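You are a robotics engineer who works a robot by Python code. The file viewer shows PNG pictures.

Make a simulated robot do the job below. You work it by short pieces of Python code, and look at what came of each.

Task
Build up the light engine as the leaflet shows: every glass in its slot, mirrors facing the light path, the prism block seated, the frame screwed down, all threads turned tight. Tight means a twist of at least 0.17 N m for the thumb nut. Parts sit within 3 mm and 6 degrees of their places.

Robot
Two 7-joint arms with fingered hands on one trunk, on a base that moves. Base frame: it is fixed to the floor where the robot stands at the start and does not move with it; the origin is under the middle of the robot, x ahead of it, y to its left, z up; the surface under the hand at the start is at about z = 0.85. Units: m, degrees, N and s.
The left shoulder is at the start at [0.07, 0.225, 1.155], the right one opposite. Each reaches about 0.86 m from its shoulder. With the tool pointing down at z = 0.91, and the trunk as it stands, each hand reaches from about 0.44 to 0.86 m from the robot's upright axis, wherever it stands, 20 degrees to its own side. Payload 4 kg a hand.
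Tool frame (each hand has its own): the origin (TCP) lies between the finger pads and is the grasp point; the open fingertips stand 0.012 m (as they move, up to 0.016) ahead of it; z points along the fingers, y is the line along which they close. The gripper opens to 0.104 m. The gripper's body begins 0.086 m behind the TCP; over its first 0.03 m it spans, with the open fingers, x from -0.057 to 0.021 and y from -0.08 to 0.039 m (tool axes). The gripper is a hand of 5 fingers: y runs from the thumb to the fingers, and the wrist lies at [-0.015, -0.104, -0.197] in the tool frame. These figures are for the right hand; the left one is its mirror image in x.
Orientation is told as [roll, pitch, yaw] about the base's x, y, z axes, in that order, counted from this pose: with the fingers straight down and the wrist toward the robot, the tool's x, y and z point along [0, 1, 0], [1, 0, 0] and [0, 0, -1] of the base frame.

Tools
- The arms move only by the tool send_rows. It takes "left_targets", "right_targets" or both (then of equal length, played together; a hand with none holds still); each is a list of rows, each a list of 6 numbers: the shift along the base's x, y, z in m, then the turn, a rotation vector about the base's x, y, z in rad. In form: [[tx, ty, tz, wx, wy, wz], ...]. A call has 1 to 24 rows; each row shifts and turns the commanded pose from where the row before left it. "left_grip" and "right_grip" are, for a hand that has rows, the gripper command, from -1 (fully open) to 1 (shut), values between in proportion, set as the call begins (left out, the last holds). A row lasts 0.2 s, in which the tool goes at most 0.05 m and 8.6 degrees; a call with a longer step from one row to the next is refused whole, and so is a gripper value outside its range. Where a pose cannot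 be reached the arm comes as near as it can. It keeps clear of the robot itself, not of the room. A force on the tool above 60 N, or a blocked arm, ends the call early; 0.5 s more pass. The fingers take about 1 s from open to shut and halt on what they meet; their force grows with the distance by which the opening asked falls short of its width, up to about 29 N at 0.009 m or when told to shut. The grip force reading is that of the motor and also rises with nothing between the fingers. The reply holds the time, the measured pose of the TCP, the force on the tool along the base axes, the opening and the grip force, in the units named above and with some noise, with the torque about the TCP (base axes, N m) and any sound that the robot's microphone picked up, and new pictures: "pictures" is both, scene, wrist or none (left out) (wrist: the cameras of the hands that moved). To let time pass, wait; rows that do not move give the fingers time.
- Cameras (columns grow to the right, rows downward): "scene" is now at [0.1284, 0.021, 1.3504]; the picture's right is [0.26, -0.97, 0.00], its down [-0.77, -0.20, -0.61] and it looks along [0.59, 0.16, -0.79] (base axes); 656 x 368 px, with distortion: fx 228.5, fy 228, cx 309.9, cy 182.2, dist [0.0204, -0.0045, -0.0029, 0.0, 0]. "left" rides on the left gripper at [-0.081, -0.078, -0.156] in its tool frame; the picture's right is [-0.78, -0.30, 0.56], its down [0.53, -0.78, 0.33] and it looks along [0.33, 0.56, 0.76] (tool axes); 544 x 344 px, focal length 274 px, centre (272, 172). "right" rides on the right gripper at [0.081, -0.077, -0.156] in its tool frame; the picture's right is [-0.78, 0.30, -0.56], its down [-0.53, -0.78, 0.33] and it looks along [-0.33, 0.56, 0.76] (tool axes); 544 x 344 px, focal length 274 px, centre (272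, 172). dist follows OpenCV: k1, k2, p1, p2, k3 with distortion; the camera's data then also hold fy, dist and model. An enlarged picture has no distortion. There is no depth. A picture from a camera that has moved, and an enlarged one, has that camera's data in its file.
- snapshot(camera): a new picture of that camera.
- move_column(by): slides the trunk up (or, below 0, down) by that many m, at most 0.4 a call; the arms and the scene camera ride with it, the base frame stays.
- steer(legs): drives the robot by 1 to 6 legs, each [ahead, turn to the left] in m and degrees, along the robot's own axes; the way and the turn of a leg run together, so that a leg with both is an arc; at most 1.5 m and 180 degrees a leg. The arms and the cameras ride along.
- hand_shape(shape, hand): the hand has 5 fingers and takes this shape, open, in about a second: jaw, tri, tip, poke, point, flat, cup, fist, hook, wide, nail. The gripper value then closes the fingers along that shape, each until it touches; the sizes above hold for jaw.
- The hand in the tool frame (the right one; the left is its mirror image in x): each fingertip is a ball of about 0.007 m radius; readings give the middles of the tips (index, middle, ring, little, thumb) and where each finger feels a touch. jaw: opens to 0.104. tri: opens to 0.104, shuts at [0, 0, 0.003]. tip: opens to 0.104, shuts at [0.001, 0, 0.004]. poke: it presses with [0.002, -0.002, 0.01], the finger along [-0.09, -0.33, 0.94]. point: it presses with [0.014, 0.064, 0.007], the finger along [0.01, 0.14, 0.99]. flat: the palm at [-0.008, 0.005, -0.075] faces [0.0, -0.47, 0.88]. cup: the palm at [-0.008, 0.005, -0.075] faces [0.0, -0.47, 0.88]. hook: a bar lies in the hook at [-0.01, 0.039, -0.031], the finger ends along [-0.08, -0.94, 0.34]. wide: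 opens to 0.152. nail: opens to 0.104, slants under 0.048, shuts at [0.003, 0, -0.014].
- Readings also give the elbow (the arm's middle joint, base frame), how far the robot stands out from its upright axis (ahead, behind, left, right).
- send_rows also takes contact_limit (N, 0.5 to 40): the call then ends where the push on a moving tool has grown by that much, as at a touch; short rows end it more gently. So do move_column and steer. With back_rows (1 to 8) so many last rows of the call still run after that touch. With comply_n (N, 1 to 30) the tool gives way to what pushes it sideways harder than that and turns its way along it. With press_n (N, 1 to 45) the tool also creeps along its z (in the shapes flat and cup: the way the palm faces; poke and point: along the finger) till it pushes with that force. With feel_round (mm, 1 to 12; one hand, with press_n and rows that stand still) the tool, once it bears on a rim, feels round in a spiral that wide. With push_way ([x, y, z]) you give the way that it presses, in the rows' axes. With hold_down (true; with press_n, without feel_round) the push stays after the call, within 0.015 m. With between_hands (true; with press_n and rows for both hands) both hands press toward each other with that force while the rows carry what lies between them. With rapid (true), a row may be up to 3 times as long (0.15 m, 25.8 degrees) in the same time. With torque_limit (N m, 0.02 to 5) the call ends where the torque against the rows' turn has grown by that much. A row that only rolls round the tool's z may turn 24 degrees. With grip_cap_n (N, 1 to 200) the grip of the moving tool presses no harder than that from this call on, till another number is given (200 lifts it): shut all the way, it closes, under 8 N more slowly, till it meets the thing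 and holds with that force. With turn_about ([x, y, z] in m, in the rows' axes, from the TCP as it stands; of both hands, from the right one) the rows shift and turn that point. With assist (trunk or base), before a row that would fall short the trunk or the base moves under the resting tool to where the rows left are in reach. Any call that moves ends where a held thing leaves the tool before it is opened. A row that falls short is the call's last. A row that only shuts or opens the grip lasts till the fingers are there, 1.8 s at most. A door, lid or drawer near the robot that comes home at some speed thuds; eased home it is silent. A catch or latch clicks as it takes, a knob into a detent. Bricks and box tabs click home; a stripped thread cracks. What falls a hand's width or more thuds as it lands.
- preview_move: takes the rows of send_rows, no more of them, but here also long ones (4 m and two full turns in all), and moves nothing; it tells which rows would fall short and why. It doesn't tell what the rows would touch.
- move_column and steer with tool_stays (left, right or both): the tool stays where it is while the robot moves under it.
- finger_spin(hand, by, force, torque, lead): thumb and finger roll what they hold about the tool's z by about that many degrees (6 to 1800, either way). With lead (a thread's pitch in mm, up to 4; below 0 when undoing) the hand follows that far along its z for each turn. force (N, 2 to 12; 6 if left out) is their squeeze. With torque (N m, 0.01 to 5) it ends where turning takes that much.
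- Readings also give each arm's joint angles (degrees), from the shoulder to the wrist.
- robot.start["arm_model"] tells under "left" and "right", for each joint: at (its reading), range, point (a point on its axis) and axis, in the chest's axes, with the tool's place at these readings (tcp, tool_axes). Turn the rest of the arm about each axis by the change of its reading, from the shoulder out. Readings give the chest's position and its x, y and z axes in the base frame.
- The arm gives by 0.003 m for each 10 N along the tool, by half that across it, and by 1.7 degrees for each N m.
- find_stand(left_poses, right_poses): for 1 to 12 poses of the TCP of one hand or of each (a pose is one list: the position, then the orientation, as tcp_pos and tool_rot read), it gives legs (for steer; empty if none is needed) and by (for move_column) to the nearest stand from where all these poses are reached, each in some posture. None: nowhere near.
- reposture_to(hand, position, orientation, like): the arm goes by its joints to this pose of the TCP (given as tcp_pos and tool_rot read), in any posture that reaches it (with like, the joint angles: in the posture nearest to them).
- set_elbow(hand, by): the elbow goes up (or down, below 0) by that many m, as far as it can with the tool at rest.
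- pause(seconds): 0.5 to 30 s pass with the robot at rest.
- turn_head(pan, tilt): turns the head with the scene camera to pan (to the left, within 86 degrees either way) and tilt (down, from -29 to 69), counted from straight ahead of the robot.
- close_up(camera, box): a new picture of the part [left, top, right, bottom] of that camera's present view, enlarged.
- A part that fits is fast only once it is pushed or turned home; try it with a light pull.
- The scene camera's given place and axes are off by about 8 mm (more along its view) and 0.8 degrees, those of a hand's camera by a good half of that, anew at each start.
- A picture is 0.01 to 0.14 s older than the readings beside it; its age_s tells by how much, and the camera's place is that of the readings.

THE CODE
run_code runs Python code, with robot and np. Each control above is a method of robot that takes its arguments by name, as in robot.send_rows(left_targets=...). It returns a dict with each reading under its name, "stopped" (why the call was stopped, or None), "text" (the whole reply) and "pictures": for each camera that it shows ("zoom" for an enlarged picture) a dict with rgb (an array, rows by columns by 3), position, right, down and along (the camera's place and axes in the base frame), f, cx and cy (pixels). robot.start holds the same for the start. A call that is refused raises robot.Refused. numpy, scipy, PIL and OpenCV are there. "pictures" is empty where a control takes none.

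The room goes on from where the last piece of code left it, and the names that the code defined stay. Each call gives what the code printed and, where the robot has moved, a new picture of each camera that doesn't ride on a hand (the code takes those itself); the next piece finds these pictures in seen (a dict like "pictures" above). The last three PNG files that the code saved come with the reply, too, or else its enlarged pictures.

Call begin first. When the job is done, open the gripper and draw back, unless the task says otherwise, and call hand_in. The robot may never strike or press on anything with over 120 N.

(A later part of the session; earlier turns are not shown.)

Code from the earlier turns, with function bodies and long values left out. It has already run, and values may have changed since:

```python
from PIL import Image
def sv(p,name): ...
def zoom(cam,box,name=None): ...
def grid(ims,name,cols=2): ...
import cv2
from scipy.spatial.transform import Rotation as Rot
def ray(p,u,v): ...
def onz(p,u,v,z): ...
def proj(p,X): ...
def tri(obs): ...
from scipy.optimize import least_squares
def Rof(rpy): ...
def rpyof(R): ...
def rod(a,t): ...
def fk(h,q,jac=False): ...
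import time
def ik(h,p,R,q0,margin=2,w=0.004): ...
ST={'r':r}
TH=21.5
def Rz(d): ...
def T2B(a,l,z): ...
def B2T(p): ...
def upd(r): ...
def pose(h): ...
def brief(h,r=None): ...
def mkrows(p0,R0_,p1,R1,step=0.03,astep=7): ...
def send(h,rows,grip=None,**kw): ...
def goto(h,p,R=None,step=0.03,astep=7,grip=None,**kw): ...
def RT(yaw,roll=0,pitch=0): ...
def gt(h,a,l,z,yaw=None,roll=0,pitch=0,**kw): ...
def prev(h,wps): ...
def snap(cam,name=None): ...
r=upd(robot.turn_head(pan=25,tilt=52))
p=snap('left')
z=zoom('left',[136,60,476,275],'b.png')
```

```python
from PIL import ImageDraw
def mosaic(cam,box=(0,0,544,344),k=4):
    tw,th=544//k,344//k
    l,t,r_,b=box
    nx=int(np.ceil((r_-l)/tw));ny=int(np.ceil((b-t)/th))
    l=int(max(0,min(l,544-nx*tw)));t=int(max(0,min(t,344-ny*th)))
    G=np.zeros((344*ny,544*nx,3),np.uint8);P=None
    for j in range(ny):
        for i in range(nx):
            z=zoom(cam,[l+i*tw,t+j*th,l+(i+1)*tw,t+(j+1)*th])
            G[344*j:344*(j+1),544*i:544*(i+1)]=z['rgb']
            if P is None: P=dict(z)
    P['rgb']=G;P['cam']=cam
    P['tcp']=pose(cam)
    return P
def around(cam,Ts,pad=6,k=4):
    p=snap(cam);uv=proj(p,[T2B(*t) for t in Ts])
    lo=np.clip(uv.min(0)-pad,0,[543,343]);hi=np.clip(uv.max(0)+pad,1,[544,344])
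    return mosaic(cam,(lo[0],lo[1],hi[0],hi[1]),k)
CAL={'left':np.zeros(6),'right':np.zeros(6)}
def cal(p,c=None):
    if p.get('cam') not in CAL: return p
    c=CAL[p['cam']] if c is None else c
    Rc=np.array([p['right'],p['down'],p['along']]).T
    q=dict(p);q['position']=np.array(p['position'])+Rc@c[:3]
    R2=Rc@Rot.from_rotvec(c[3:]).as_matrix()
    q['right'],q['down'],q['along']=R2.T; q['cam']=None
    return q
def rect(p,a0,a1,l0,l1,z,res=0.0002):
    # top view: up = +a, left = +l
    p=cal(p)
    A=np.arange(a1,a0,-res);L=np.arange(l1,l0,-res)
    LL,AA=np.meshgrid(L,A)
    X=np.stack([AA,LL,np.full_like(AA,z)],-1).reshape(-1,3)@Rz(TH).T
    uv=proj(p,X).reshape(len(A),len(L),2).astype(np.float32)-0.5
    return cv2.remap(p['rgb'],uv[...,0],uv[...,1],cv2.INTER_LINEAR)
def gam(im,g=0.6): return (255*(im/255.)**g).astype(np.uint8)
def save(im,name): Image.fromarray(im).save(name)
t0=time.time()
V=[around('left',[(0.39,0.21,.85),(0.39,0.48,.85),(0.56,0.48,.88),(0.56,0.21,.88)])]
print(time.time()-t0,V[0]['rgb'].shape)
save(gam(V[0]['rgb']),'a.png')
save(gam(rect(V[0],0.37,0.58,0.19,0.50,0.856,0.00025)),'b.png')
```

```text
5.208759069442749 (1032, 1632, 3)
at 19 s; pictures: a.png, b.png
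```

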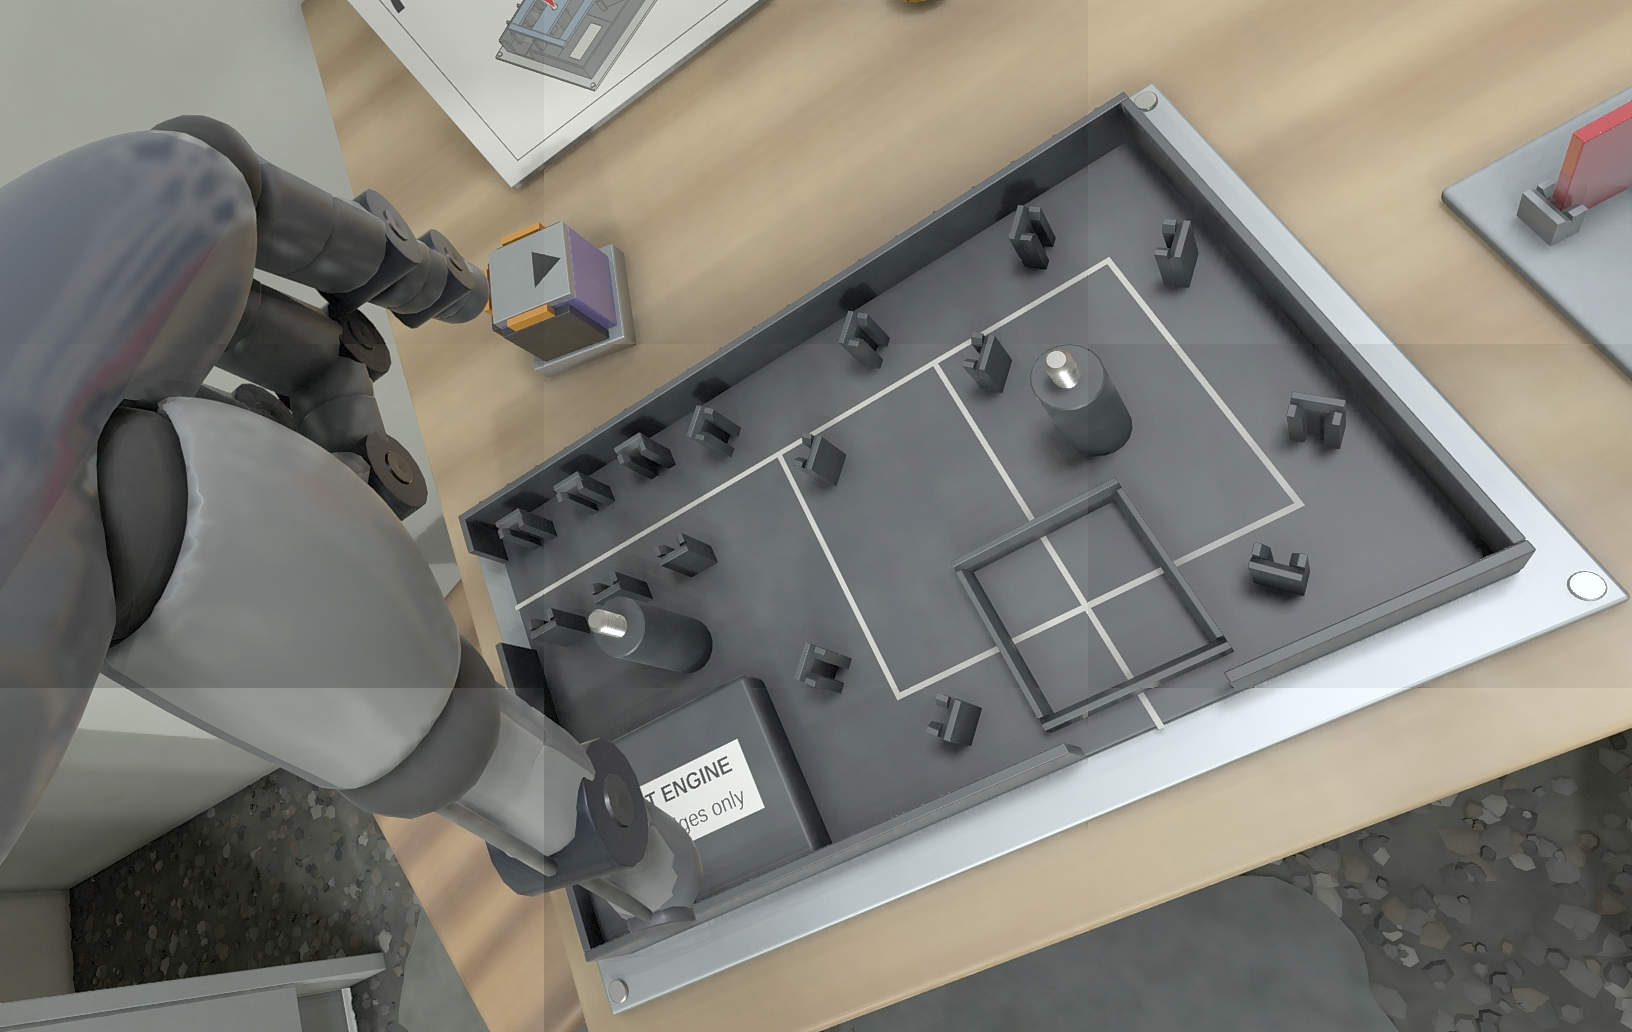

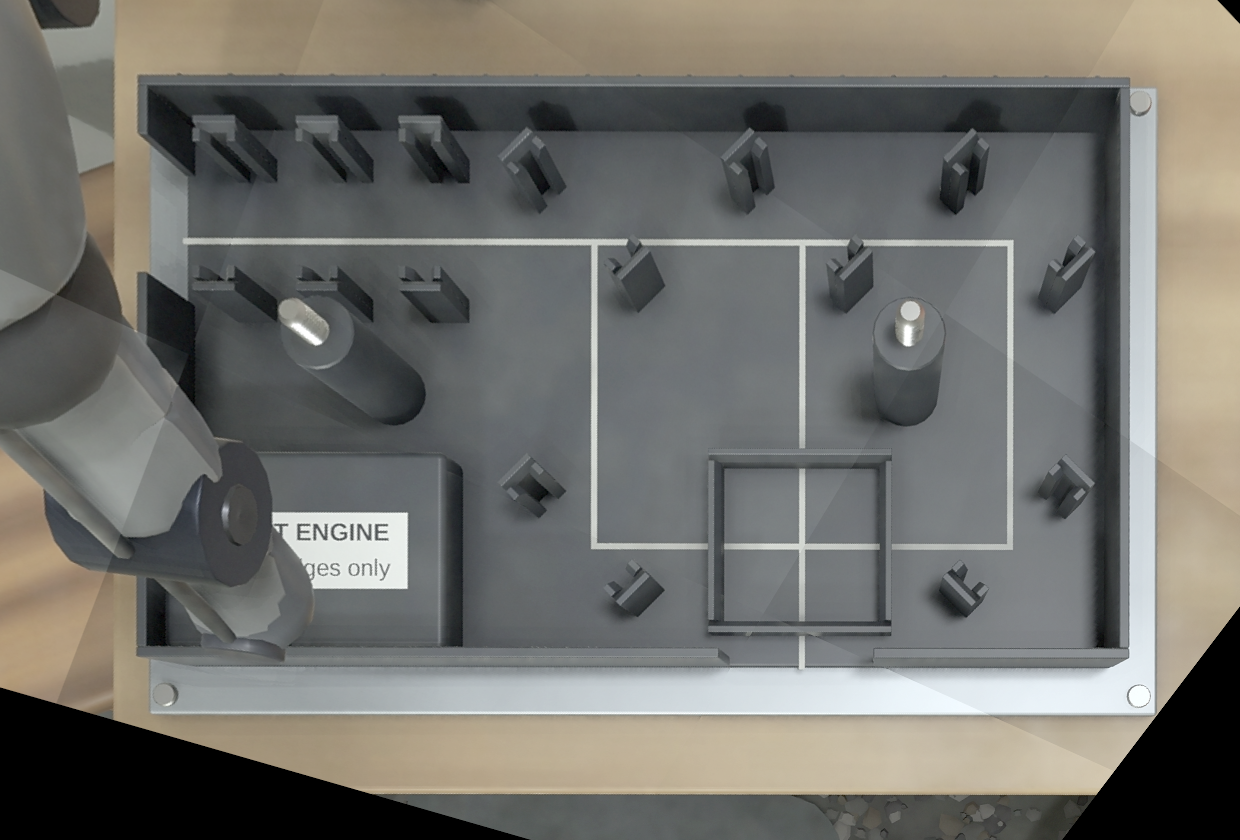

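```python
NODES=[(a,l,0.856) for a in (0.5195,0.4433) for l in (0.3515,0.2995,0.2473)]
def viewpose(c,yaw,z,off=(-0.01,0.055),roll=0,pitch=0):
    o=Rz(yaw)@np.array([off[0],off[1],0]);return (c[0]+o[0],c[1]+o[1],z,yaw,roll,pitch)
for vp in [viewpose((0.48,0.30),-45,0.98),viewpose((0.48,0.30),-90,0.98)]:
    print(vp,prev('left',[vp[:4]]).split('\n')[0])
    gt('left',*vp); brief('left')
    V.append(around('left',NODES,pad=25))
grid([gam(rect(v,0.40,0.56,0.22,0.40,0.856,0.0003)) for v in V],'a.png',cols=3)
```

```text
(np.float64(0.5118198051533946), np.float64(0.34596194077712555), 0.98, -45, 0, 0) every row is in reach
left T [0.5118 0.3459 0.9806] rpyT [ -0.1   0.1 -45.2] F [-0.9 -0.1 -0.3] w 0.1016 gf 0.0 q [-51.9, 116.3, 41.7, 91.7, 127.6, -44.7, -36.6] | stop: None []
(np.float64(0.535), np.float64(0.31), 0.98, -90, 0, 0) every row is in reach
left T [0.5345 0.3086 0.9795] rpyT [  0.2  -0.1 -89.7] F [-0.2  1.1  0. ] w 0.1016 gf 0.0 q [-67.6, 133.0, 51.6, 65.2, 151.3, -73.3, -88.8] | stop: None []
at 23 s; pictures: scene, a.png
```

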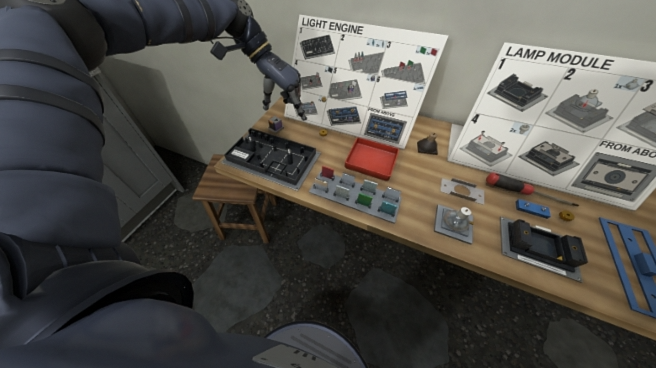

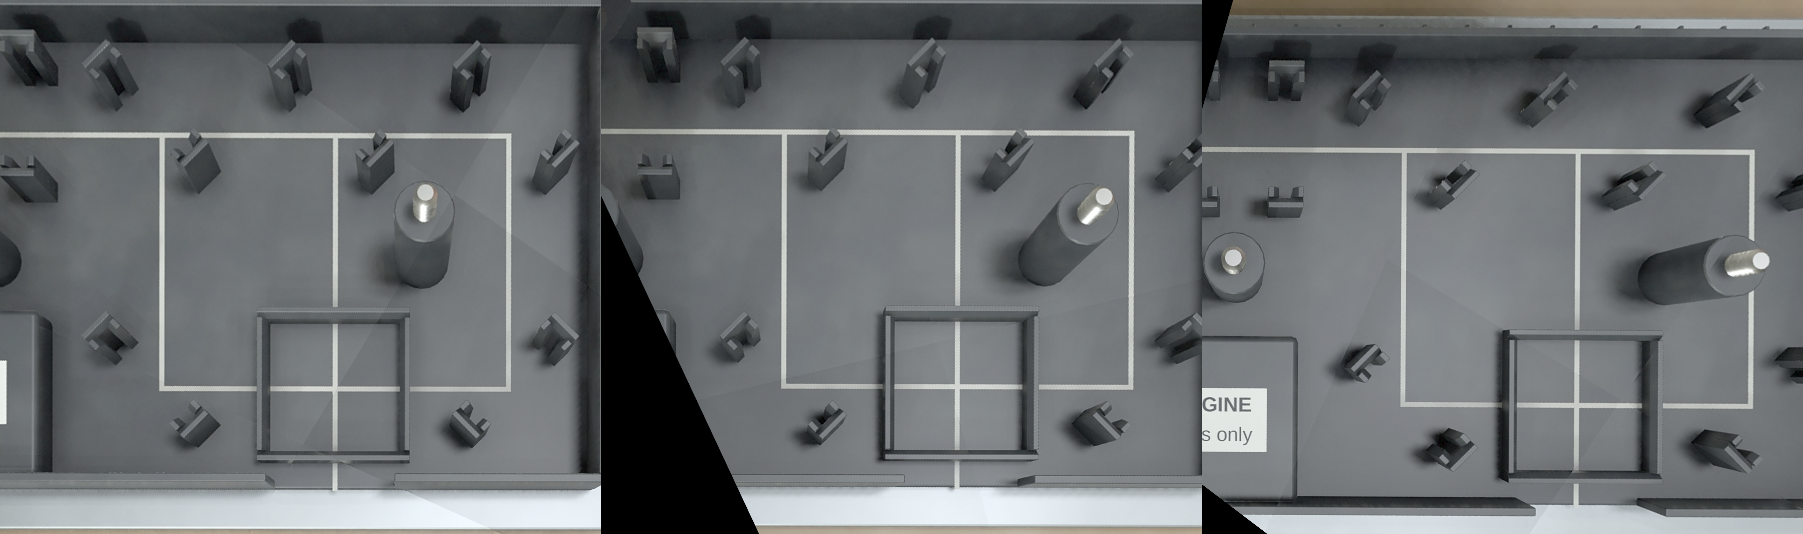

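```python
def chest():
    r=ST['r'];return np.array(r['chest position']),np.array(r['chest axes']).T
def ikT(h,a,l,z,yaw,q0,roll=0,pitch=0):
    c,Rc=chest()
    return ik(h,Rc.T@(T2B(a,l,z)-c),Rc.T@RT(yaw,roll,pitch),np.array(q0,float))
QN=[75,45,-85,113,43,-76,72]
print(prev('left',[(0.48,0.33,1.10,-50),(0.43,0.35,1.12,-45)]))
gt('left',0.48,0.33,1.10,-50);gt('left',0.43,0.35,1.12,-45);brief('left')
print(ikT('left',0.43,0.35,1.12,-45,QN))
for wp in [(0.43,0.0,0.89,-90),(0.47,0.15,0.89,-90),(0.52,0.43,0.89,0),(0.52,0.35,0.89,45),(0.44,0.25,0.89,-45),(0.43,0.15,0.89,90)]:
    print(wp,ikT('left',*wp,QN))
```

```text
every row is in reach
left fingertips at the last pose, as now bent (base frame): [[0.324, 0.461, 1.116], [0.272, 0.494, 1.166], [0.275, 0.51, 1.174], [0.279, 0.52, 1.18], [0.217, 0.508, 1.117]]
left T [0.4295 0.3469 1.1194] rpyT [ -0.1  -0.3 -44.7] F [ 0.7 -1.3  0.5] w 0.1016 gf 0.0 q [-14.0, 111.8, 26.1, 102.2, 129.1, -61.7, -26.6] | stop: None []
(array([ 96.4624,  77.4065, -67.8071, 101.8885, 108.6986, -81.9957, -15.9898]), np.float64(2.331058968775263e-05), np.float64(33.00432021145262), array([0.1585, 0.5428, 0.0179]))
(0.43, 0.0, 0.89, -90) (array([ 68.2719,  31.0255, -73.3252,  99.7268,  88.7526, -64.3854, -27.4878]), np.float64(6.971367947558892e-06), np.float64(44.273241310152954), array([ 0.3439,  0.3784, -0.1027]))
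(0.47, 0.15, 0.89, -90) (array([ 65.4923,  46.8669, -66.7233,  93.6009, 101.6038, -70.8156, -50.496 ]), np.float64(1.33954020433528e-05), np.float64(44.18439447297892), array([ 0.2907,  0.453 , -0.0917]))
(0.52, 0.43, 0.89, 0) (array([ 51.5385,  73.4714, -54.7084,  96.801 ,  64.7145, -54.9722,  25.3402]), np.float64(3.704360509214972e-06), np.float64(47.19897514236307), array([ 0.1629,  0.5365, -0.0588]))
(0.52, 0.35, 0.89, 45) (array([ 79.7672,  59.1849, -88.6867, 104.8563,  45.9187, -86.133 ,  94.6187]), np.float64(3.2303731750453016e-05), np.float64(28.86696502155776), array([ 0.2532,  0.4979, -0.0324]))
(0.44, 0.25, 0.89, -45) (array([ 50.6557,  69.6766, -56.1337, 115.3852,  79.1979, -55.2272,  -3.7488]), np.float64(1.4197920319007636e-05), np.float64(28.614785812037397), array([ 0.1777,  0.5285, -0.0737]))
(0.43, 0.15, 0.89, 90) (array([ 108.0936,   16.755 , -124.4743,  101.6202,   95.0676,  -95.1628,  168.1305]), np.float64(8.83518895107874e-05), np.float64(3.8695168671928855), array([0.3782, 0.304 , 0.0891]))
at 25 s; pictures: scene
```

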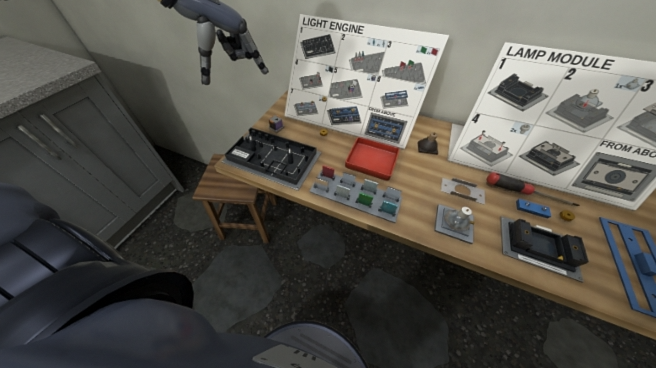

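```python
r=upd(robot.reposture_to(hand='left',position=list(map(float,T2B(0.43,0.30,1.12))),orientation=[0,0,TH-45],like=[90,65,-65,105,105,-80,-10]))
brief('left');print(r['left_elbow'])
for vp in [viewpose((0.48,0.30),-90,1.0),viewpose((0.48,0.30),-45,0.95),viewpose((0.48,0.30),0,0.95),viewpose((0.48,0.30),45,0.98),viewpose((0.48,0.30),80,0.98)]:
    t=prev('left',[vp[:4]]).split('\n')[0];print(np.round(vp,3),t)
    if 'every' not in t: continue
    gt('left',*vp); brief('left')
    V.append(around('left',NODES,pad=20))
grid([gam(rect(v,0.40,0.56,0.22,0.40,0.856,0.0003)) for v in V[3:]],'a.png',cols=3)
```

```text
left T [0.4305 0.3001 1.1219] rpyT [  0.2   0.  -44.8] F [ 0.3 -0.   0.7] w 0.1016 gf 0.1 q [82.5, 72.0, -52.8, 108.1, 101.9, -82.5, -6.4] | stop: None []
[-0.063, 0.5488, 1.1637]
[  0.535   0.31    1.    -90.      0.      0.   ] every row is in reach
left T [0.5355 0.3102 0.997 ] rpyT [ -0.3  -0.4 -90.3] F [0.6 0.1 0.4] w 0.1016 gf 0.0 q [75.3, 47.2, -55.3, 63.6, 106.9, -96.9, -71.6] | stop: None []
[  0.512   0.346   0.95  -45.      0.      0.   ] every row is in reach
left T [0.5105 0.3464 0.9523] rpyT [  0.1   0.5 -45.1] F [ 0.  -1.  -0.6] w 0.1016 gf 0.0 q [62.6, 66.9, -54.2, 91.9, 94.9, -67.1, -25.6] | stop: None []
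[0.47  0.355 0.95  0.    0.    0.   ] every row is in reach
left T [0.4712 0.353  0.9479] rpyT [ 0.  -0.3  0.5] F [-0.3  0.9  0.1] w 0.1016 gf 0.2 q [59.2, 76.7, -57.1, 116.3, 61.0, -66.5, 42.2] | stop: None []
[ 0.434  0.332  0.98  45.     0.     0.   ] every row is in reach
left T [0.4337 0.3323 0.9821] rpyT [-0.4 -0.1 44.7] F [-0.  -0.3  0. ] w 0.1016 gf 0.1 q [67.2, 64.5, -58.2, 125.1, 49.8, -109.0, 91.3] | stop: None []
[ 0.424  0.3    0.98  80.     0.     0.   ] every row is in reach
left T [0.425  0.2993 0.9788] rpyT [ 0.   0.2 80.1] F [ 0.4  0.  -0.3] w 0.1016 gf 0.0 q [101.7, 51.5, -100.9, 116.3, 73.2, -114.8, 140.2] | stop: None []
at 38 s; pictures: scene, a.png
```

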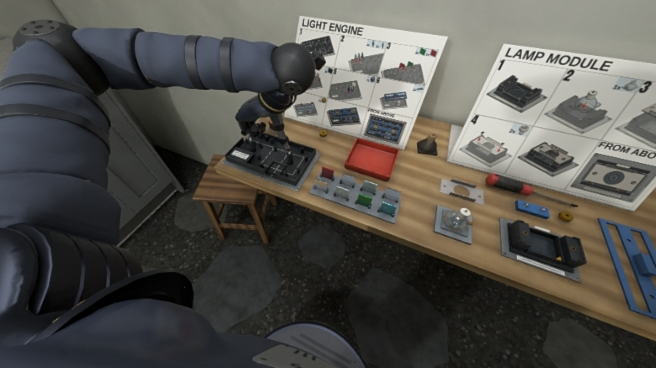

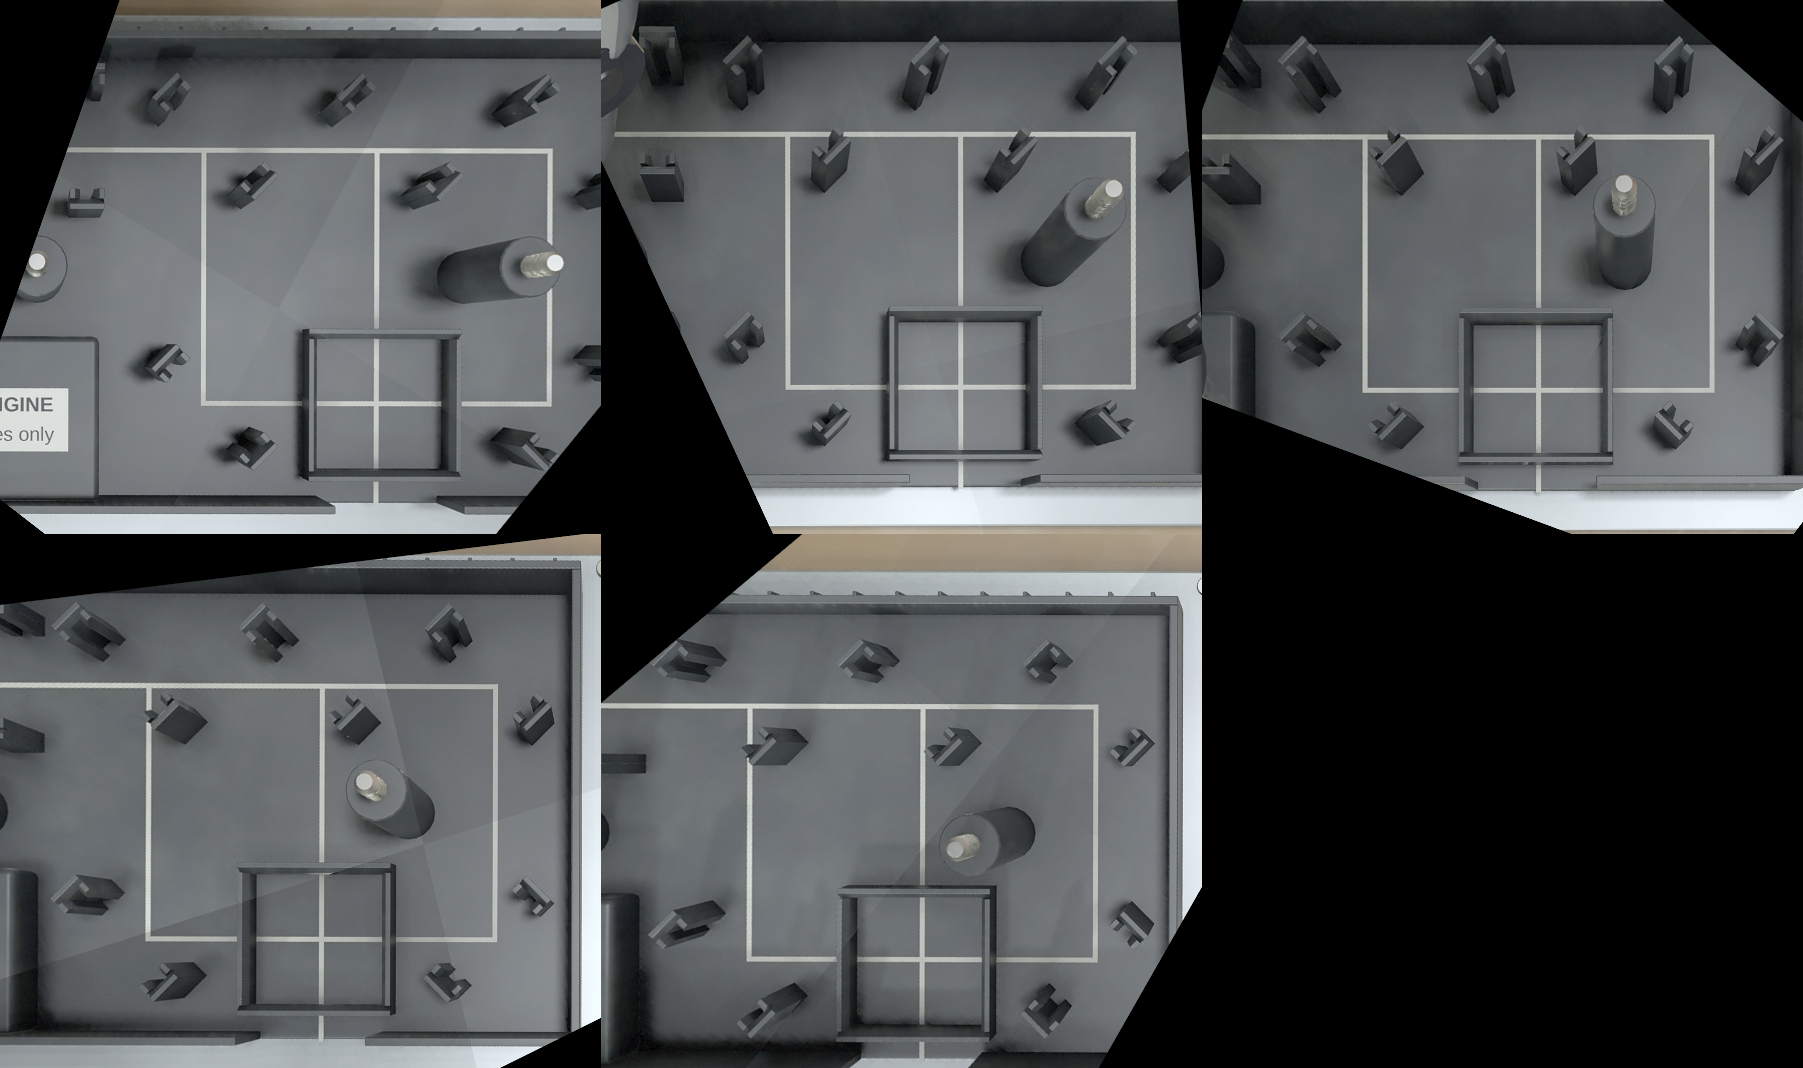

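```python
def find_nodes(v,A=(0.5195,0.4433),L=(0.3515,0.2995,0.2473),z=0.856,res=0.0002,srch=0.016):
    a0,a1,l0,l1=A[1]-0.025,A[0]+0.025,L[2]-0.025,L[0]+0.025
    g=rect(v,a0,a1,l0,l1,z,res).astype(np.float32).mean(2)
    th=cv2.morphologyEx(g,cv2.MORPH_TOPHAT,np.ones((17,17),np.uint8))
    T=np.zeros_like(g)
    px=lambda a,l:(int(round((l1-l)/res)),int(round((a1-a)/res)))
    for a in A: cv2.line(T,px(a,L[0]),px(a,L[2]),1,7)
    for l in L: cv2.line(T,px(A[0],l),px(A[1],l),1,7)
    m=int(srch/res)
    cc=cv2.matchTemplate(th,T[m:-m,m:-m],cv2.TM_CCORR);_,_,_,(dx,dy)=cv2.minMaxLoc(cc);dx-=m;dy-=m
    def fit(horiz,c,s0,s1):
        P=[]
        for s in range(s0+12,s1-12,4):
            pr=(th[c-12:c+13,s-2:s+2].mean(1) if horiz else th[s-2:s+2,c-12:c+13].mean(0))
            if pr.max()<25: continue
            w=np.clip(pr-0.3*pr.max(),0,None)
            if not 5<=(w>0).sum()<=12: continue
            P.append((s-0.5,c+(w*np.arange(-12,13)).sum()/w.sum()))
        P=np.array(P);k=np.ones(len(P),bool)
        for t in (3,1.5,0.7,0.5):
            co=np.polyfit(P[k,0],P[k,1],1);k=np.abs(np.polyval(co,P[:,0])-P[:,1])<t
        return co
    H=[fit(True,px(a,L[0])[1]+dy,px(a,L[0])[0]+dx,px(a,L[2])[0]+dx) for a in A]
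    W=[fit(False,px(A[0],l)[0]+dx,px(A[0],l)[1]+dy,px(A[1],l)[1]+dy) for l in L]
    out=[]
    for h in H:
        for w in W:
            y=(h[0]*w[1]+h[1])/(1-h[0]*w[0]);x=w[0]*y+w[1]
            out.append((a1-y*res,l1-x*res,z))
    out=np.array(out)
    return out,proj(cal(v),out@Rz(TH).T)
for v in V:
    o,uv=find_nodes(v);v['uv']=uv;print(o[:,:2].ravel().round(4))
def bundle(V,cam='left'):
    def f(x):
        X=x[6:].reshape(-1,3)@Rz(TH).T;res=[]
        for v in V:
            q=cal(v,x[:6]);d=np.linalg.norm(X-q['position'],axis=1)[:,None]
            res.append(((proj(q,X)-v['uv'])/v['f']*d).ravel()*1000)
        return np.r_[np.concatenate(res),x[:3]/0.005*0.2,x[3:6]/0.008*0.2]
    s=least_squares(f,np.r_[CAL[cam],np.array(NODES).ravel()],x_scale=0.001)
    return s
s=bundle(V);print(s.x[:3],np.degrees(s.x[3:6]));print(s.x[6:].reshape(-1,3));print(s.fun[:-6].reshape(len(V),-1).round(2))
print(np.sqrt(np.diag(np.linalg.inv(s.jac.T@s.jac)))[:9]*0.2)
```

```text
[0.5196 0.3515 0.5195 0.2995 0.5193 0.2475 0.4436 0.3516 0.4435 0.2996 0.4434 0.2476]
[0.5205 0.3451 0.5204 0.293  0.5202 0.2409 0.4443 0.3453 0.4441 0.2933 0.444  0.2412]
[0.515  0.3395 0.5147 0.2873 0.5145 0.2351 0.4388 0.3399 0.4385 0.2878 0.4382 0.2356]
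[0.5151 0.339  0.5149 0.287  0.5148 0.2351 0.4391 0.3392 0.439  0.2873 0.4389 0.2354]
[0.5198 0.3442 0.5198 0.2923 0.5198 0.2405 0.4439 0.3441 0.444  0.2922 0.4441 0.2404]
[0.5191 0.3512 0.519  0.2992 0.519  0.2472 0.4431 0.3512 0.4431 0.2992 0.4431 0.2471]
[0.5147 0.3555 0.5145 0.3034 0.5143 0.2515 0.4387 0.3558 0.4386 0.3037 0.4384 0.2517]
[0.5085 0.3554 0.5084 0.3035 0.5082 0.2516 0.4326 0.3557 0.4325 0.3038 0.4323 0.2519]
[ 0.0023  0.0051 -0.0043] [0.7663 0.6331 1.0483]
[[0.5121 0.3458 0.8595]
 [0.5107 0.2945 0.8597]
 [0.5093 0.2433 0.8598]
 [0.4372 0.3479 0.8595]
 [0.4358 0.2966 0.8597]
 [0.4344 0.2453 0.8598]]
[[ 0.16 -0.04  0.11 -0.    0.07  0.05  0.08 -0.05  0.01 -0.02 -0.08  0.01]
 [ 0.96 -0.53  0.84 -0.49  0.75 -0.46  0.92 -0.66  0.78 -0.63  0.65 -0.61]
 [-0.32 -0.04 -0.4   0.17 -0.49  0.39 -0.87 -0.1  -0.88  0.16 -0.94  0.42]
 [ 0.06  0.4  -0.01  0.31 -0.09  0.23  0.09  0.47 -0.01  0.31 -0.11  0.19]
 [-0.11  0.26  0.05  0.08  0.23 -0.13  0.07  0.72  0.31  0.47  0.59  0.17]
 [-0.22 -0.31 -0.16 -0.23 -0.07 -0.16 -0.33 -0.16 -0.32 -0.04 -0.29  0.08]
 [-0.26  0.35 -0.31  0.33 -0.38  0.31 -0.19  0.37 -0.23  0.33 -0.28  0.29]
 [ 0.08 -0.44  0.11 -0.39  0.16 -0.39  0.   -0.36  0.07 -0.33  0.18 -0.34]]
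[0.0021 0.0014 0.0027 0.0033 0.002  0.0042 0.0003 0.0003 0.004 ]
at 38 s; pictures: none, as the robot has not moved
```

```python
def still(h,n=2,**kw): return send(h,[[0]*6]*n,**kw)
for vp in [(0.45,0.34,0.99,40,0,0),(0.46,0.30,1.0,0,0,0),(0.43,0.40,1.0,0,0,0),(0.52,0.42,1.0,0,0,0),(0.48,0.34,0.97,0,20,0),(0.48,0.36,0.97,0,-20,0),(0.47,0.35,0.97,0,0,20),(0.47,0.35,0.97,0,0,-20),(0.50,0.34,0.97,-45,15,0)]:
    gt('left',*vp); p1=pose('left')[0]; still('left'); brief('left'); print('  settle',(pose('left')[0]-p1).round(4))
    v=around('left',NODES,pad=15)
    try:
        o,uv=find_nodes(v);v['uv']=uv;V.append(v);print(o[:,:2].ravel().round(4))
    except Exception as e: print('fail',e)
s=bundle(V);print(s.x[:3],np.degrees(s.x[3:6]));print(s.x[6:].reshape(-1,3));print(s.fun[:-6].reshape(len(V),-1).round(2))
print(np.sqrt(np.diag(np.linalg.inv(s.jac.T@s.jac)))[:9]*0.2)
```

```text
left T [0.4495 0.3415 0.991 ] rpyT [ 0.2  0.1 40. ] F [-0.1 -0.4  0.5] w 0.1016 gf 0.1 q [111.2, 67.4, -108.6, 122.0, 60.7, -89.7, 94.5] | stop: None []
  settle [-0.0012  0.001   0.0004]
[0.5151 0.3567 0.515  0.3046 0.5148 0.2525 0.439  0.3568 0.4389 0.3048 0.4388 0.2527]
left T [0.4604 0.2982 0.9985] rpyT [ 0.5 -0.2 -0.3] F [ 0.4 -0.6  0.3] w 0.1016 gf 0.1 q [109.6, 72.5, -104.6, 121.8, 67.3, -67.2, 54.5] | stop: None []
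  settle [-0.0001  0.0001 -0.0002]
[0.5205 0.3516 0.5202 0.2994 0.52   0.2473 0.4442 0.3518 0.4441 0.2997 0.4439 0.2475]
left T [0.4291 0.3999 0.9995] rpyT [-0.3  0.   0.2] F [-0.5  0.3  0. ] w 0.1016 gf 0.0 q [109.0, 89.0, -101.5, 118.8, 74.4, -64.7, 34.0] | stop: None []
  settle [ 0.0002 -0.0001 -0.0002]
[0.5203 0.3516 0.5201 0.2994 0.5199 0.2474 0.4441 0.3517 0.444  0.2996 0.4438 0.2475]
left T [0.5206 0.4194 0.9998] rpyT [0.1 0.4 0.1] F [-0.9  0.6  0.2] w 0.1016 gf 0.2 q [109.5, 74.8, -106.5, 98.2, 79.2, -58.3, 27.6] | stop: None []
  settle [-0.0002 -0.0003 -0.0001]
[0.5197 0.3507 0.5195 0.2988 0.5193 0.2469 0.4438 0.3509 0.4436 0.299  0.4435 0.2471]
left T [0.4797 0.3411 0.9708] rpyT [19.8  0.  -0.2] F [ 0.2 -0.7  0.2] w 0.1016 gf 0.0 q [110.1, 66.0, -112.6, 119.2, 53.5, -74.9, 53.3] | stop: None []
  settle [-0.0003  0.0022  0.0009]
[0.521  0.3533 0.5209 0.3009 0.5207 0.2485 0.4445 0.3534 0.4444 0.301  0.4442 0.2487]
left T [0.4798 0.36   0.9708] rpyT [-20.   -0.1  -0.1] F [1.  0.  1.1] w 0.1016 gf 0.1 q [104.2, 82.7, -106.2, 106.5, 91.6, -46.0, 30.3] | stop: None []
  settle [ 0.     -0.0005 -0.0001]
[0.5204 0.3501 0.5202 0.2982 0.52   0.2463 0.4445 0.3503 0.4444 0.2984 0.4443 0.2465]
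left T [0.47   0.3493 0.9702] rpyT [ 0.  20.  -0.1] F [0.3 0.3 0.2] w 0.1016 gf 0.0 q [107.9, 66.1, -107.4, 100.1, 87.3, -73.7, 34.7] | stop: None []
  settle [-0.0002  0.0004  0.0001]
[0.519  0.3509 0.5188 0.2993 0.5186 0.2479 0.4438 0.3511 0.4436 0.2996 0.4434 0.2481]
left T [0.4701 0.3504 0.969 ] rpyT [  0.  -20.    0.5] F [ 0.3 -0.6  0.4] w 0.1016 gf 0.0 q [99.1, 87.0, -107.8, 127.9, 34.4, -46.7, 66.0] | stop: None []
  settle [-0.0001  0.0003 -0.0004]
[0.5218 0.352  0.5217 0.2994 0.5216 0.2469 0.445  0.3521 0.4449 0.2995 0.4449 0.2469]
left T [0.4986 0.3403 0.9705] rpyT [ 14.8   0.  -45.1] F [ 0.1  0.7 -0.8] w 0.1016 gf 0.1 q [103.7, 74.5, -106.3, 107.0, 87.4, -46.8, -15.6] | stop: None []
  settle [-0.0002 -0.0001 -0.0004]
[0.5207 0.3456 0.5205 0.2932 0.5204 0.241  0.4442 0.3457 0.444  0.2934 0.4439 0.2411]
[ 0.0035  0.0028 -0.0059] [-0.1583  0.2191  0.082 ]
[[0.5114 0.3473 0.8584]
 [0.5112 0.2955 0.8585]
 [0.511  0.2438 0.8585]
 [0.4358 0.3476 0.8584]
 [0.4357 0.2958 0.8586]
 [0.4355 0.244  0.8587]]
[[-0.06 -0.38 -0.08 -0.35 -0.09 -0.34 -0.12 -0.37 -0.16 -0.35 -0.22 -0.33]
 [ 0.72 -0.6   0.57 -0.56  0.45 -0.57  0.57 -0.73  0.43 -0.7   0.32 -0.73]
 [-0.38  0.04 -0.48  0.22 -0.61  0.38 -0.97  0.01 -1.    0.18 -1.09  0.32]
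 [-0.03  0.38 -0.12  0.25 -0.25  0.1  -0.01  0.47 -0.13  0.2  -0.28 -0.05]
 [-0.21  0.3  -0.09  0.14  0.05 -0.09 -0.17  0.77  0.07  0.54  0.34  0.21]
 [-0.49 -0.46 -0.48 -0.34 -0.47 -0.23 -0.63 -0.41 -0.71 -0.24 -0.81 -0.06]
 [-0.61 -0.23 -0.67 -0.22 -0.81 -0.25 -0.49 -0.24 -0.54 -0.28 -0.67 -0.38]
 [-0.06 -1.14 -0.01 -1.05  0.01 -1.09 -0.1  -1.05  0.02 -1.    0.13 -1.06]
 [ 0.92 -0.18  0.98 -0.11  1.04 -0.06  0.92 -0.17  1.03 -0.16  1.14 -0.17]
 [ 0.05  0.45 -0.07  0.47 -0.18  0.5   0.14  0.35 -0.02  0.35 -0.2   0.37]
 [ 0.34 -0.11  0.29 -0.1   0.24 -0.07  0.31 -0.09  0.24 -0.11  0.12 -0.1 ]
 [-0.29  0.24 -0.28  0.22 -0.35  0.23 -0.35  0.27 -0.35  0.26 -0.35  0.25]
 [ 0.66  0.07  0.77  0.1   0.96  0.11  0.79  0.29  0.92  0.35  1.2   0.41]
 [ 0.1   1.18  0.08  1.1   0.02  1.06  0.21  1.28  0.15  1.19  0.06  1.14]
 [ 0.59  0.68  0.71  0.61  0.86  0.54  0.79  0.83  0.9   0.76  1.07  0.69]
 [-0.48 -0.02 -0.5   0.01 -0.48  0.06 -0.53  0.14 -0.54  0.18 -0.58  0.27]
 [-0.15 -0.85 -0.25 -0.74 -0.32 -0.7  -0.44 -0.83 -0.51 -0.67 -0.57 -0.62]]
[0.0002 0.0002 0.0002 0.0007 0.0007 0.0006 0.0001 0.0001 0.0002]
at 57 s; pictures: scene, 174_zoom.png, 178_zoom.png, 179_zoom.png
```

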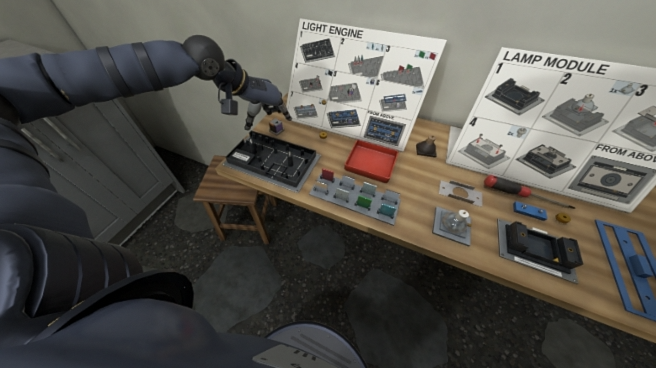

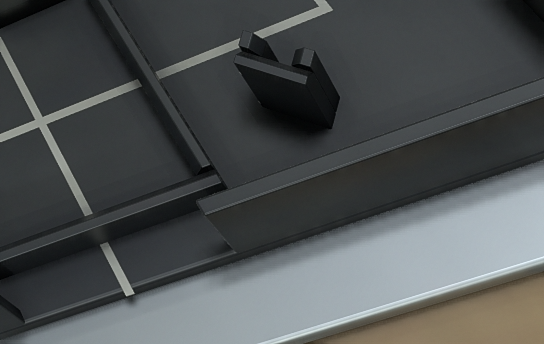

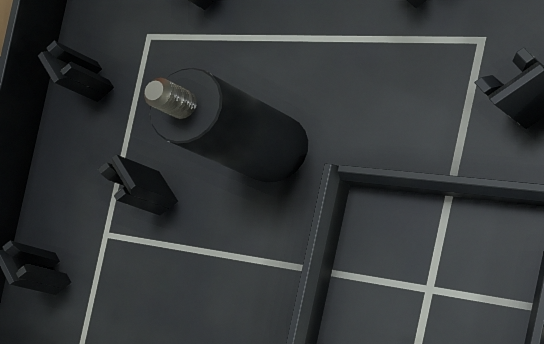

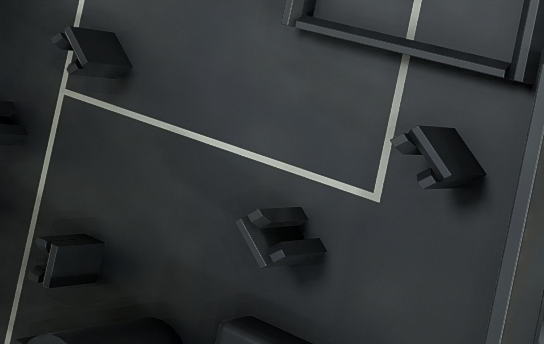

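```python
HN=np.array([(a,l,0) for a in (0.038,-0.038) for l in (0.052,0,-0.052)])
def bundle2(V,cam='left'):
    def f(x):
        X=(HN@Rz(np.degrees(x[9])).T+x[6:9])@Rz(TH).T;res=[]
        for v in V:
            q=cal(v,x[:6]);d=np.linalg.norm(X-q['position'],axis=1)[:,None]
            res.append(((proj(q,X)-v['uv'])/v['f']*d).ravel()*1000)
        return np.r_[np.concatenate(res),x[:3]/0.005*0.2,x[3:6]/0.008*0.2]
    return least_squares(f,np.r_[CAL[cam],0.4735,0.2956,0.858,0],x_scale=0.001)
s=bundle2(V);print(s.x[:3],np.degrees(s.x[3:6]),s.x[6:9],np.degrees(s.x[9]),np.std(s.fun[:-6]))
s=bundle2(V[3:]);print(s.x[:3],np.degrees(s.x[3:6]),s.x[6:9],np.degrees(s.x[9]),np.std(s.fun[:-6]))
CAL['left']=s.x[:6].copy();HP=s.x[6:].copy()
RK=[(0.39,-0.05,.85),(0.39,0.19,.85),(0.50,0.19,.89),(0.50,-0.05,.89)]
gt('left',0.46,0.25,1.0,-20);gt('left',0.43,0.12,1.0,0);still('left');brief('left')
W=[around('left',RK)]
save(gam(W[0]['rgb'],0.8),'a.png')
```

```text
[ 0.0041  0.003  -0.0069] [-0.1154  0.0695  0.0896] [0.4734 0.2956 0.8581] -0.1782451493887632 0.5515778842869679
[ 0.0042  0.0025 -0.007 ] [-0.2064  0.0751  0.1107] [0.4734 0.2954 0.8581] -0.13930909903068567 0.552268176387431
left T [0.4304 0.1204 1.0005] rpyT [-0.1  0.1 -0.5] F [ 0.3  0.2 -0.5] w 0.1016 gf 0.0 q [107.7, 43.9, -102.1, 127.6, 63.0, -79.0, 87.8] | stop: None []
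at 60 s; pictures: scene, a.png
```

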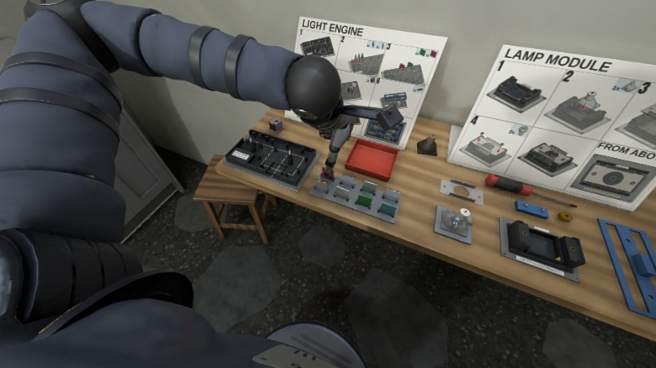

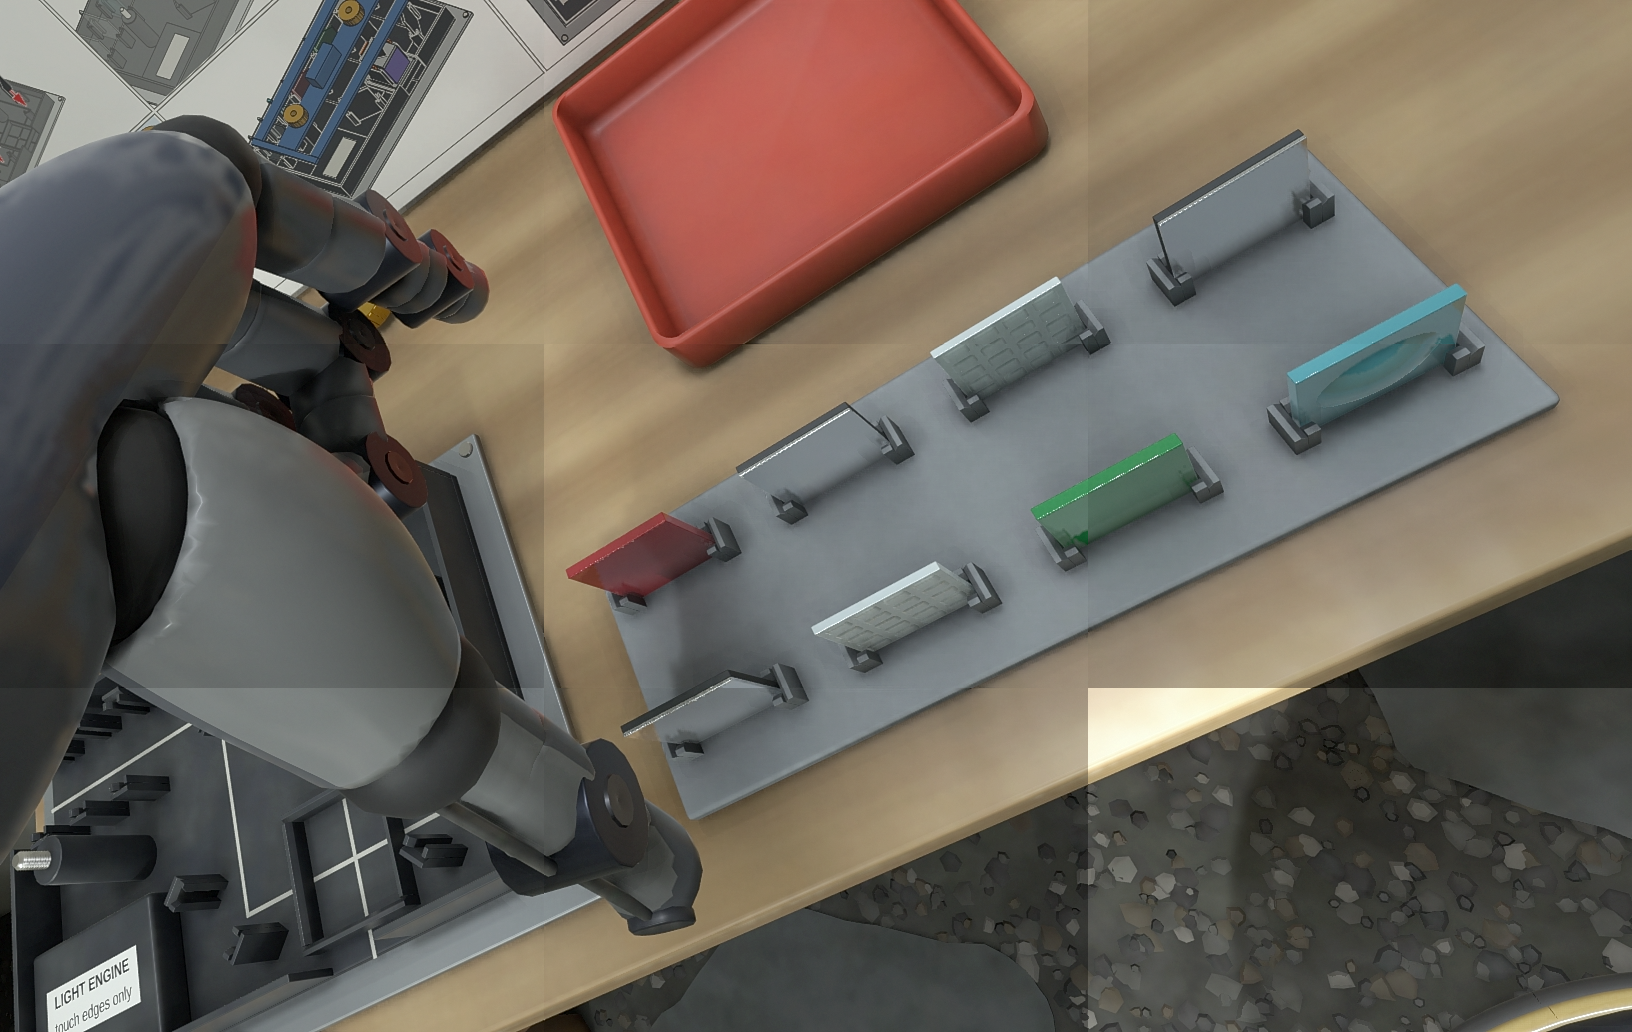

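```python
print(prev('left',[(0.55,0.04,1.0,-90)]))
gt('left',0.55,0.04,1.0,-90);still('left');brief('left')
W.append(around('left',RK))
save(gam(W[1]['rgb'],0.8),'a.png')
```

```text
every row is in reach
left fingertips at the last pose, as now bent (base frame): [[0.518, 0.186, 0.997], [0.503, 0.246, 1.047], [0.517, 0.254, 1.055], [0.527, 0.259, 1.061], [0.474, 0.294, 0.997]]
left T [0.5482 0.0394 1.0012] rpyT [ -0.1  -0.3 -89.5] F [ 0.2  0.1 -1. ] w 0.1016 gf 0.1 q [91.9, 25.6, -85.8, 69.6, 117.2, -69.4, -48.9] | stop: None []
at 64 s; pictures: scene, a.png
```

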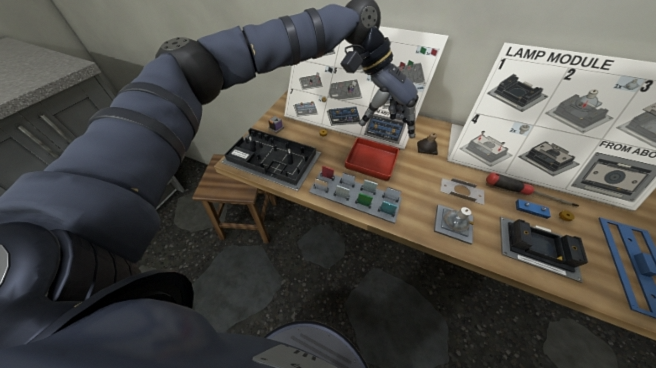

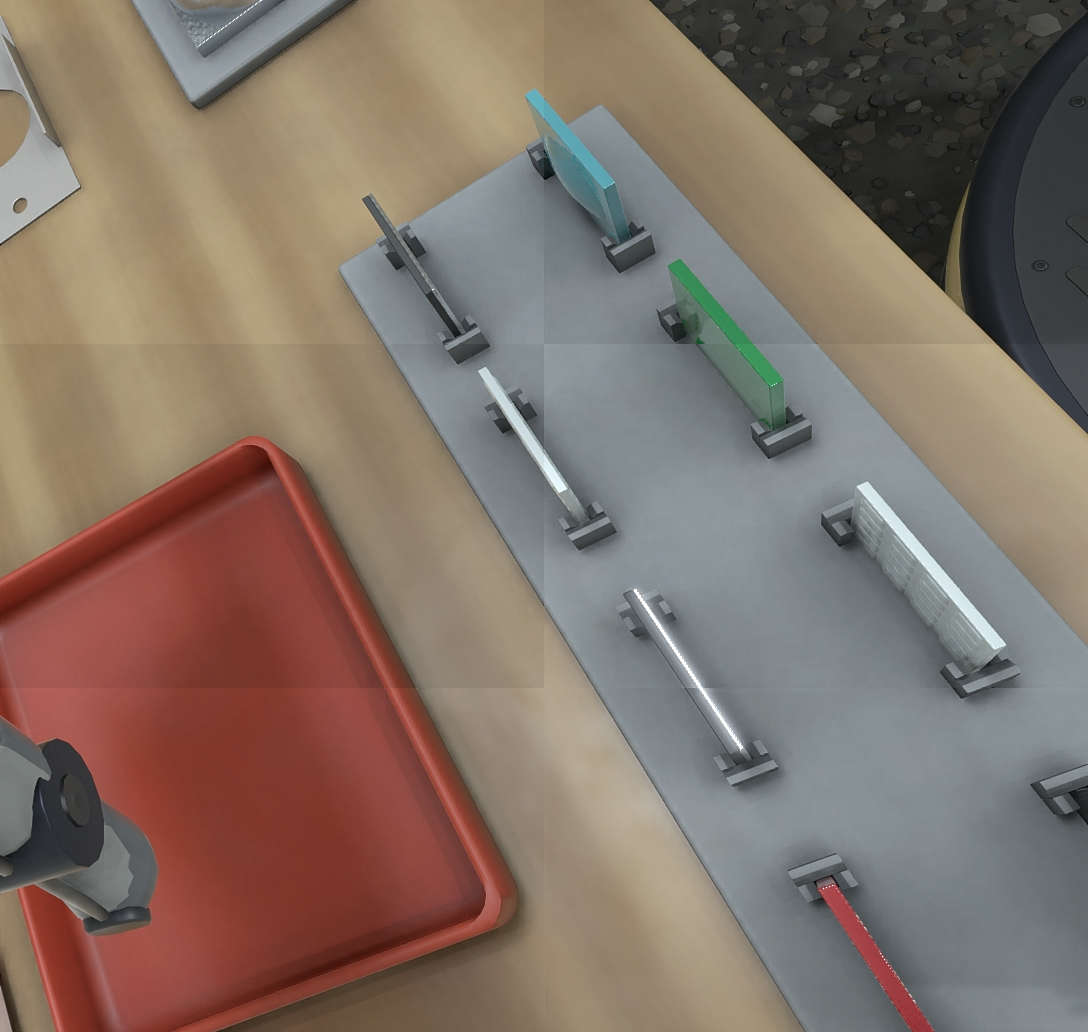

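```python
def triT(obs):
    X,e=tri([(cal(p),u,v) for p,u,v in obs]);return B2T(X).round(4),(e*1000).round(1)
def onzT(p,u,v,z): return B2T(onz(cal(p),u,v,z))
for n,(a,b) in dict(tealR=((1461,289),(532,93)),tealL=((1292,378),(612,183)),greenR=((1179,438),(675,263)),greenL=((1035,515),(777,382)),fly1R=((939,566),(863,486)),fly1L=((815,631),(999,648)),fly2R=((1059,281),(484,370)),fly2L=((934,355),(564,489)),mirR=((1302,133),(367,196)),mirL=((1156,220),(432,292)),redR=((665,517),(826,884)),rackFR=((1558,398),(601,106))).items():
    print(n,triT([(W[0],*a),(W[1],*b)]))
```

```text
tealR (array([ 0.419 , -0.0406,  0.8938]), array([0.7, 0.7]))
tealL (array([ 0.4187, -0.0069,  0.8953]), array([0.6, 0.6]))
greenR (array([0.4192, 0.0173, 0.8937]), array([0.5, 0.5]))
greenL (array([0.4191, 0.051 , 0.8943]), array([0.2, 0.2]))
fly1R (array([0.4193, 0.0756, 0.8932]), array([0.3, 0.3]))
fly1L (array([0.4195, 0.1093, 0.8934]), array([0.1, 0.1]))
fly2R (array([0.4651, 0.0174, 0.894 ]), array([0.4, 0.4]))
fly2L (array([0.465 , 0.0508, 0.8948]), array([0.3, 0.3]))
mirR (array([ 0.4651, -0.0407,  0.8947]), array([0.5, 0.5]))
mirL (array([ 0.4651, -0.0069,  0.8948]), array([0.6, 0.6]))
redR (array([0.4653, 0.1333, 0.8945]), array([0.1, 0.1]))
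rackFR (array([ 0.4008, -0.0507,  0.8518]), array([0.6, 0.6]))
at 64 s; pictures: none, as the robot has not moved
```

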